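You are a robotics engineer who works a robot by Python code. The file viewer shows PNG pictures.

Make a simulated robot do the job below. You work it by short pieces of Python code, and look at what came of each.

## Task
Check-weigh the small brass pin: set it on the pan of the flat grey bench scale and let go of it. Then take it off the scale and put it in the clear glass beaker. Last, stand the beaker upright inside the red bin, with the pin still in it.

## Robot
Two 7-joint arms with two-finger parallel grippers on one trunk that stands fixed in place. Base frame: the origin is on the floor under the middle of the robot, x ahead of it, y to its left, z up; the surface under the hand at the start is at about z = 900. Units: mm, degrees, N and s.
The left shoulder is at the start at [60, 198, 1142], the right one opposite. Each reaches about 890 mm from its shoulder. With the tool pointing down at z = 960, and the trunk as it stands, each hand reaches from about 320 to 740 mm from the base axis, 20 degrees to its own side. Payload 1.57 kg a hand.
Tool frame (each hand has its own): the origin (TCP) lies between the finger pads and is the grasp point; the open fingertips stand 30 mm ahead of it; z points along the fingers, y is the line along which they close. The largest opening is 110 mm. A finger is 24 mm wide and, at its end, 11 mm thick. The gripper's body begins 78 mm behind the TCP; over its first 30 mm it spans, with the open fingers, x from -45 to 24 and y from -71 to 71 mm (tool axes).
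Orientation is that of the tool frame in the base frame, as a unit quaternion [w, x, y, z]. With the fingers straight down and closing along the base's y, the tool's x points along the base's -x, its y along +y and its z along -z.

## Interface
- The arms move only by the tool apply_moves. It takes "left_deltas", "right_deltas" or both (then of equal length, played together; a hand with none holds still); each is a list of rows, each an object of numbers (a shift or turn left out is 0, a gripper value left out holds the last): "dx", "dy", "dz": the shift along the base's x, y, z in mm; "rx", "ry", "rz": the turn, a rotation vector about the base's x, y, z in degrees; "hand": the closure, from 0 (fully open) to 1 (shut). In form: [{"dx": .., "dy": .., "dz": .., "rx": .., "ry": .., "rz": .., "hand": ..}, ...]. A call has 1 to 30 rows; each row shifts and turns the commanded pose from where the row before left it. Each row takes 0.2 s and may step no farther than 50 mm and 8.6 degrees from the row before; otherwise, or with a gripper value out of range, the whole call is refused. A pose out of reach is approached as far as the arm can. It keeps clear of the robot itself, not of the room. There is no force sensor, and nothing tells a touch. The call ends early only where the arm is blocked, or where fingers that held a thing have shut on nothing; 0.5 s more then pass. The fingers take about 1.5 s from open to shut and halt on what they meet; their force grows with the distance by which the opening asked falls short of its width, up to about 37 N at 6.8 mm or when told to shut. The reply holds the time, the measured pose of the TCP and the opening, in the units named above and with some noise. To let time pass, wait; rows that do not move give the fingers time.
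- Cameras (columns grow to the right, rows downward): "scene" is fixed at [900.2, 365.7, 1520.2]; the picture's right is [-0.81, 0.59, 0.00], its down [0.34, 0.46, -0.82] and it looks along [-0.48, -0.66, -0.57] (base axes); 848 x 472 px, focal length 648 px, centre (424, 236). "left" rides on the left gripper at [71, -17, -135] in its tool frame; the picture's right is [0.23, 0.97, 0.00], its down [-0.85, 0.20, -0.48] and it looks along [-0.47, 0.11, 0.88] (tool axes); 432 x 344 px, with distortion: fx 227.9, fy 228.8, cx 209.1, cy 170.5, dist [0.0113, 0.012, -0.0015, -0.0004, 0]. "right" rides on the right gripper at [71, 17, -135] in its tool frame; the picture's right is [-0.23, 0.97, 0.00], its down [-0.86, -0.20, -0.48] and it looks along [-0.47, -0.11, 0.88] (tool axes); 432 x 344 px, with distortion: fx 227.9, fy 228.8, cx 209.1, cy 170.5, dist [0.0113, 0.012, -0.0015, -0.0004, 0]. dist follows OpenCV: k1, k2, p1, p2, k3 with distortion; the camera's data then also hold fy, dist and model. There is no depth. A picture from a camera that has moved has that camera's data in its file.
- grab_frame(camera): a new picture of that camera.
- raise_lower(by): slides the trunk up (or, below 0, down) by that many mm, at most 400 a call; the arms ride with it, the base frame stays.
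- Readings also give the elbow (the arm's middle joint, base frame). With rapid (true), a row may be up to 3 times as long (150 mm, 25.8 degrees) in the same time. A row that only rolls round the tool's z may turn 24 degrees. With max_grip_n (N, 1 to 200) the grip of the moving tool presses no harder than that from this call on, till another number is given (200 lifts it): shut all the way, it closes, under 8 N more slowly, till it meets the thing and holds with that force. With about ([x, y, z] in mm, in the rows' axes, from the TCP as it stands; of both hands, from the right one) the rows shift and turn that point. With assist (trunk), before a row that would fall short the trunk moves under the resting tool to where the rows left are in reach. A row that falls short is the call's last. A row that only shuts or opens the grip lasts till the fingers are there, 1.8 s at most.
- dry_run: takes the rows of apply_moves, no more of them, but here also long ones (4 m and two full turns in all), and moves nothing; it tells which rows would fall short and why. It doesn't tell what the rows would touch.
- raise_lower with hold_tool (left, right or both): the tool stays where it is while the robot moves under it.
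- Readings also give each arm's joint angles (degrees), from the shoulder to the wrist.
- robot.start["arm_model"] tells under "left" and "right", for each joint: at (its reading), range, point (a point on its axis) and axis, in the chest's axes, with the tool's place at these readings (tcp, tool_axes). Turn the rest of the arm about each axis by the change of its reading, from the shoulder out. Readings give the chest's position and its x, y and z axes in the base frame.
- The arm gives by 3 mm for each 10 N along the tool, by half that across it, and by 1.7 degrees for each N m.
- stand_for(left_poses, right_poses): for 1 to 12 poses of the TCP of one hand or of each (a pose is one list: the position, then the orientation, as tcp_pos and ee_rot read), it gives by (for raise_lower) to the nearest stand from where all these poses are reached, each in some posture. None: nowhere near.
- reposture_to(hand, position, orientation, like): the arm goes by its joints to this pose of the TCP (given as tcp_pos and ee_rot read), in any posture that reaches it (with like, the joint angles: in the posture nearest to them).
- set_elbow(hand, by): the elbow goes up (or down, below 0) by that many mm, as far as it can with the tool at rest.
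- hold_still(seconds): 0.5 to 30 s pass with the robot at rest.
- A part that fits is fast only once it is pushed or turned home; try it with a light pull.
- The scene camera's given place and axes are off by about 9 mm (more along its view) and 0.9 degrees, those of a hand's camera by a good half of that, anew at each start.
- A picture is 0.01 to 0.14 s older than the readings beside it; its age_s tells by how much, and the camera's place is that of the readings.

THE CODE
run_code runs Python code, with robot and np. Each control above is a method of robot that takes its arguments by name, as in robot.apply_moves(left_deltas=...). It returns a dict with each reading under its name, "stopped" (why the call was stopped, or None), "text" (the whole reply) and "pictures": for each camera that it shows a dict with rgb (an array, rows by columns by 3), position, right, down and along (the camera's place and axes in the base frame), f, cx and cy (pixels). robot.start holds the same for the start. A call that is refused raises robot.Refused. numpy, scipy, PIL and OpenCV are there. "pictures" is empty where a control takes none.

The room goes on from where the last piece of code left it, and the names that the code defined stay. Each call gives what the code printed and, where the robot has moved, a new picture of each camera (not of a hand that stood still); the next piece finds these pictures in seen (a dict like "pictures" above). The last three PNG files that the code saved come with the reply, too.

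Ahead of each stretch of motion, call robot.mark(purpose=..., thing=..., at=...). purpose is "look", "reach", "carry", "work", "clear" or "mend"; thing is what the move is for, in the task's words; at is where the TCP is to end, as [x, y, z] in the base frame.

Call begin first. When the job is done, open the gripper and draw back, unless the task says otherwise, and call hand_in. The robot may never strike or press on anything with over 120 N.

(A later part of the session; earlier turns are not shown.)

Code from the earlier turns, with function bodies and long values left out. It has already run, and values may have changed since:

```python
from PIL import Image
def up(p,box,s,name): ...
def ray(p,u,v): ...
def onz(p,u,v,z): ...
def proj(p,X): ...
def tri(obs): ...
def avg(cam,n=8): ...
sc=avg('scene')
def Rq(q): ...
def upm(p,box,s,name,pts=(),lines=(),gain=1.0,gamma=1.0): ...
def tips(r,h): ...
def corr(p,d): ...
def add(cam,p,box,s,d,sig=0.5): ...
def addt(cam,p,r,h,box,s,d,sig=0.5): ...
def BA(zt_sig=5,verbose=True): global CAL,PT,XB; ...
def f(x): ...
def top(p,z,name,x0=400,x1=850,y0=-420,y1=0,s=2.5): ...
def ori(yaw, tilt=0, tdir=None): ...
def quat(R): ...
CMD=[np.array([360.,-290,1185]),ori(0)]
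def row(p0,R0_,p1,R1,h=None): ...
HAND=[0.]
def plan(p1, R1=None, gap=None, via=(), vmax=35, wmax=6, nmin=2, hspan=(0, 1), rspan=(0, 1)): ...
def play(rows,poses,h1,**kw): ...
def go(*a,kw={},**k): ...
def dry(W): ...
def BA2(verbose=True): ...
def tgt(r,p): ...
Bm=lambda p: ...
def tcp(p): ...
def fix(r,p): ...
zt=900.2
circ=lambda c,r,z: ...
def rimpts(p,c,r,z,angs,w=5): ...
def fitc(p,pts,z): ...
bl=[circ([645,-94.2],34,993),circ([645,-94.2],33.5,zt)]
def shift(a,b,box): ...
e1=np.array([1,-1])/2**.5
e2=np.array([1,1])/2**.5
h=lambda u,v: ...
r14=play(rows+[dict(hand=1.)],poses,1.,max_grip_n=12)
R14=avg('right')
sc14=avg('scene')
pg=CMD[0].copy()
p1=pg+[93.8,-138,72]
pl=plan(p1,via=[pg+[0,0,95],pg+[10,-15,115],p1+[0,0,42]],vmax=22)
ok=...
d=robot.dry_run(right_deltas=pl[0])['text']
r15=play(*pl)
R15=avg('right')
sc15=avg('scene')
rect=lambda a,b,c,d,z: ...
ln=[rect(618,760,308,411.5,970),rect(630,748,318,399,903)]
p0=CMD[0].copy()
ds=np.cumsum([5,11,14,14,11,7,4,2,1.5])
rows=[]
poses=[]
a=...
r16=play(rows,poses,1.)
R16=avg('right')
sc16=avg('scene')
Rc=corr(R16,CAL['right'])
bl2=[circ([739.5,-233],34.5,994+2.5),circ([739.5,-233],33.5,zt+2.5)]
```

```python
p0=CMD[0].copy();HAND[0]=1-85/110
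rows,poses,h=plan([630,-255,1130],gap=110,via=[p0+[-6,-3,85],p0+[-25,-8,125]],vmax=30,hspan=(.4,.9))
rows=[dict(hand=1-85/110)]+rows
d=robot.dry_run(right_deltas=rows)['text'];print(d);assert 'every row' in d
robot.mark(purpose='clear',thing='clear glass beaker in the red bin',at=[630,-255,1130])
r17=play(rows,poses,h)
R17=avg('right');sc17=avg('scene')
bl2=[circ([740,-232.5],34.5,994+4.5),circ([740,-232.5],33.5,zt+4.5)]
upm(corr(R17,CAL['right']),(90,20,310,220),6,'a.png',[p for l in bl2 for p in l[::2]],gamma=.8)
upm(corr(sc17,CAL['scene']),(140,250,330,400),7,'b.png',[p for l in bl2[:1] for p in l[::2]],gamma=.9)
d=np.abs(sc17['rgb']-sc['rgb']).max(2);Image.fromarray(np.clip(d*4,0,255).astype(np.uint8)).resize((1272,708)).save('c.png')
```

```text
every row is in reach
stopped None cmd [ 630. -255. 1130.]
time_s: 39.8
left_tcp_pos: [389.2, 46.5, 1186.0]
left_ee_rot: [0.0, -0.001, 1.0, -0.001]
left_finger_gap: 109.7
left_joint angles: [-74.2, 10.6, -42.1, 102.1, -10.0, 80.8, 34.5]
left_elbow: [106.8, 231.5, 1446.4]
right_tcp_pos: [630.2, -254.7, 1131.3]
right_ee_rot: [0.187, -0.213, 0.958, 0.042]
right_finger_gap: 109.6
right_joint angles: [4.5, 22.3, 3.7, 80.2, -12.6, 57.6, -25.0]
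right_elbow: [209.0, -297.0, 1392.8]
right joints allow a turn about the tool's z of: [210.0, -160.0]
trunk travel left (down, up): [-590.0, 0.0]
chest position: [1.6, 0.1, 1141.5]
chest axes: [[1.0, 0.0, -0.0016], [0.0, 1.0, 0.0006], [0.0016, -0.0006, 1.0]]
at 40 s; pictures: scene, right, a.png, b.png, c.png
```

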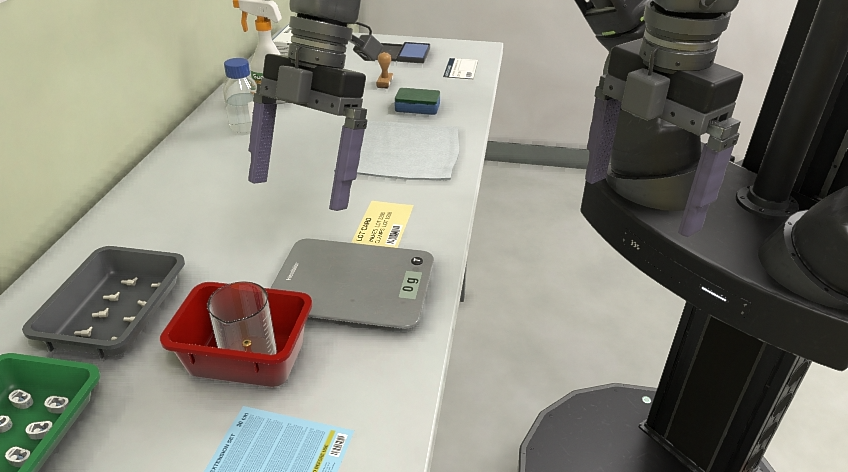

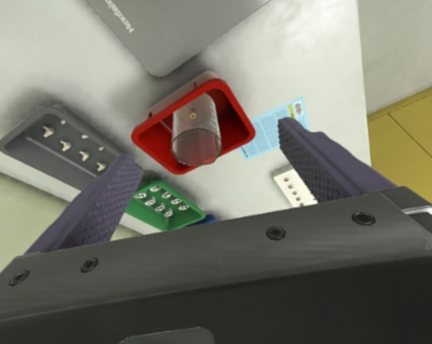

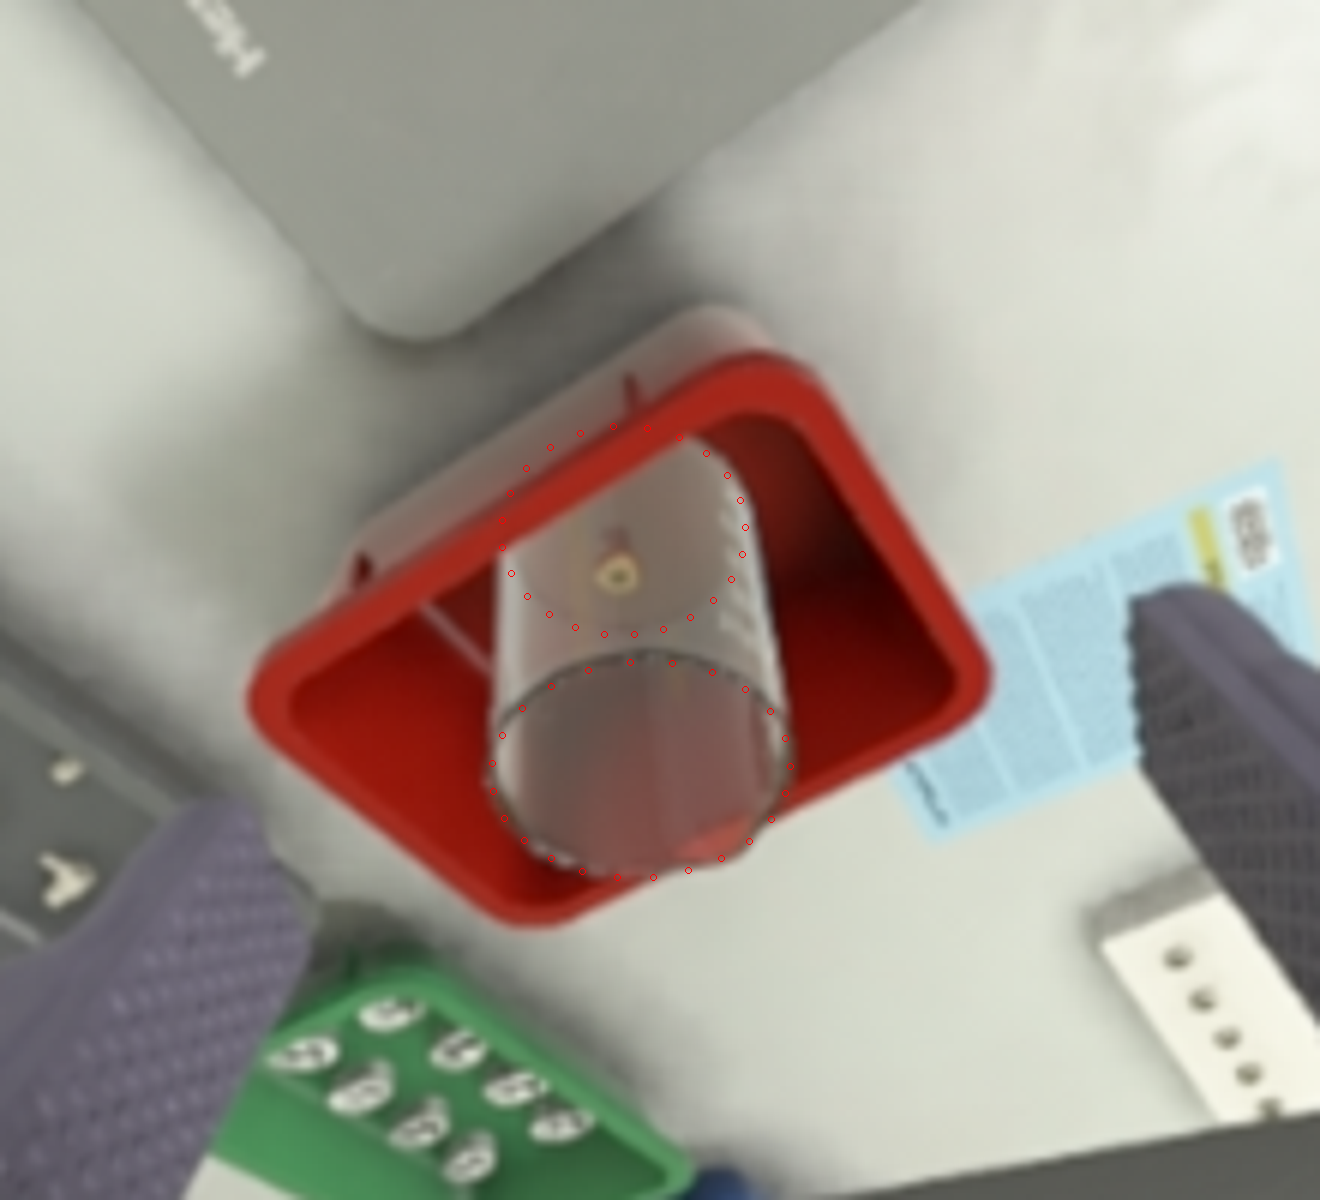

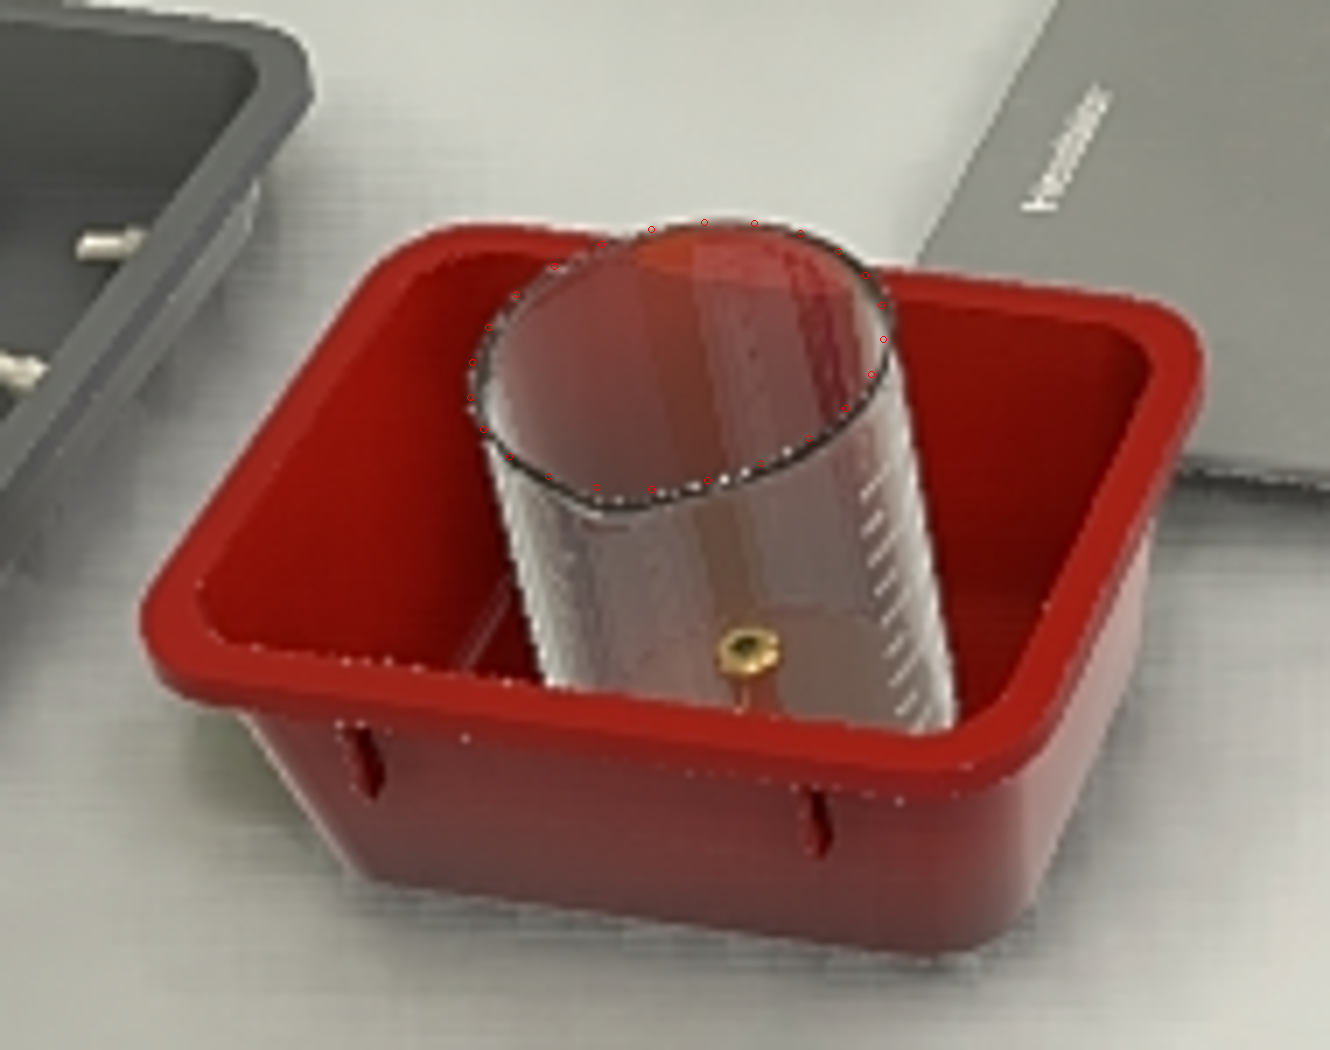

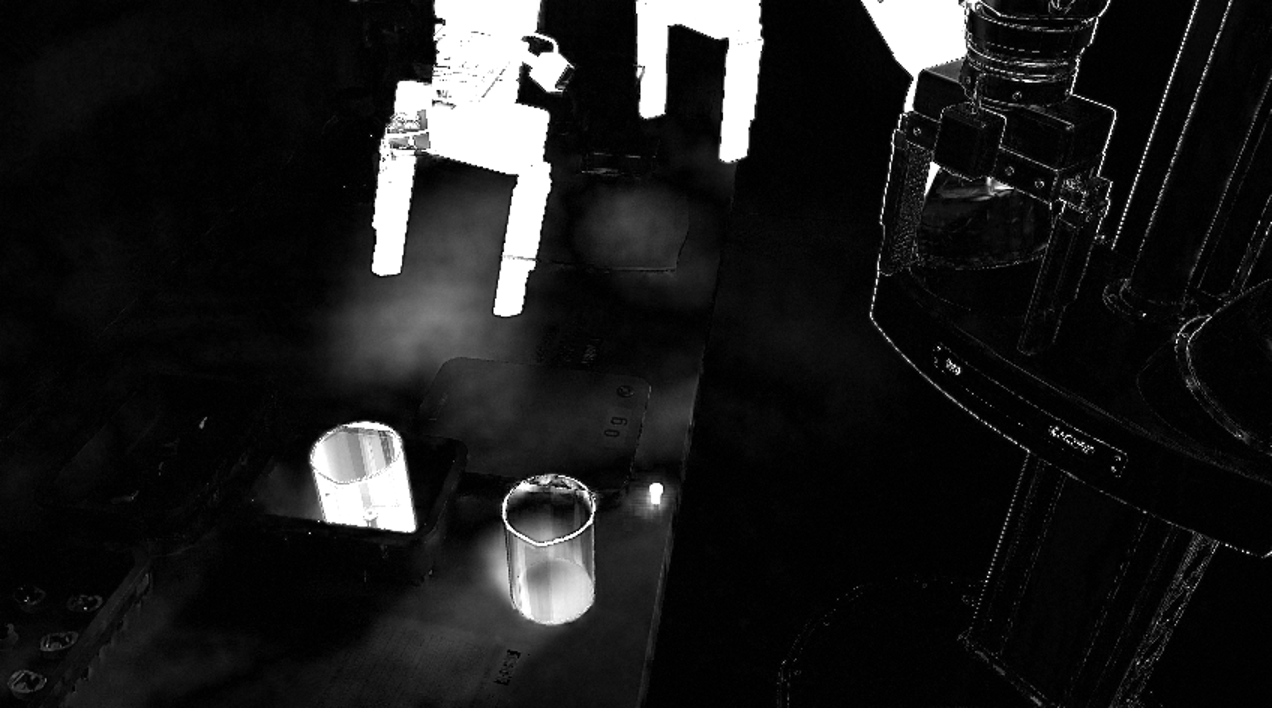

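Request:
hand_in()

```text
Handed in.
```

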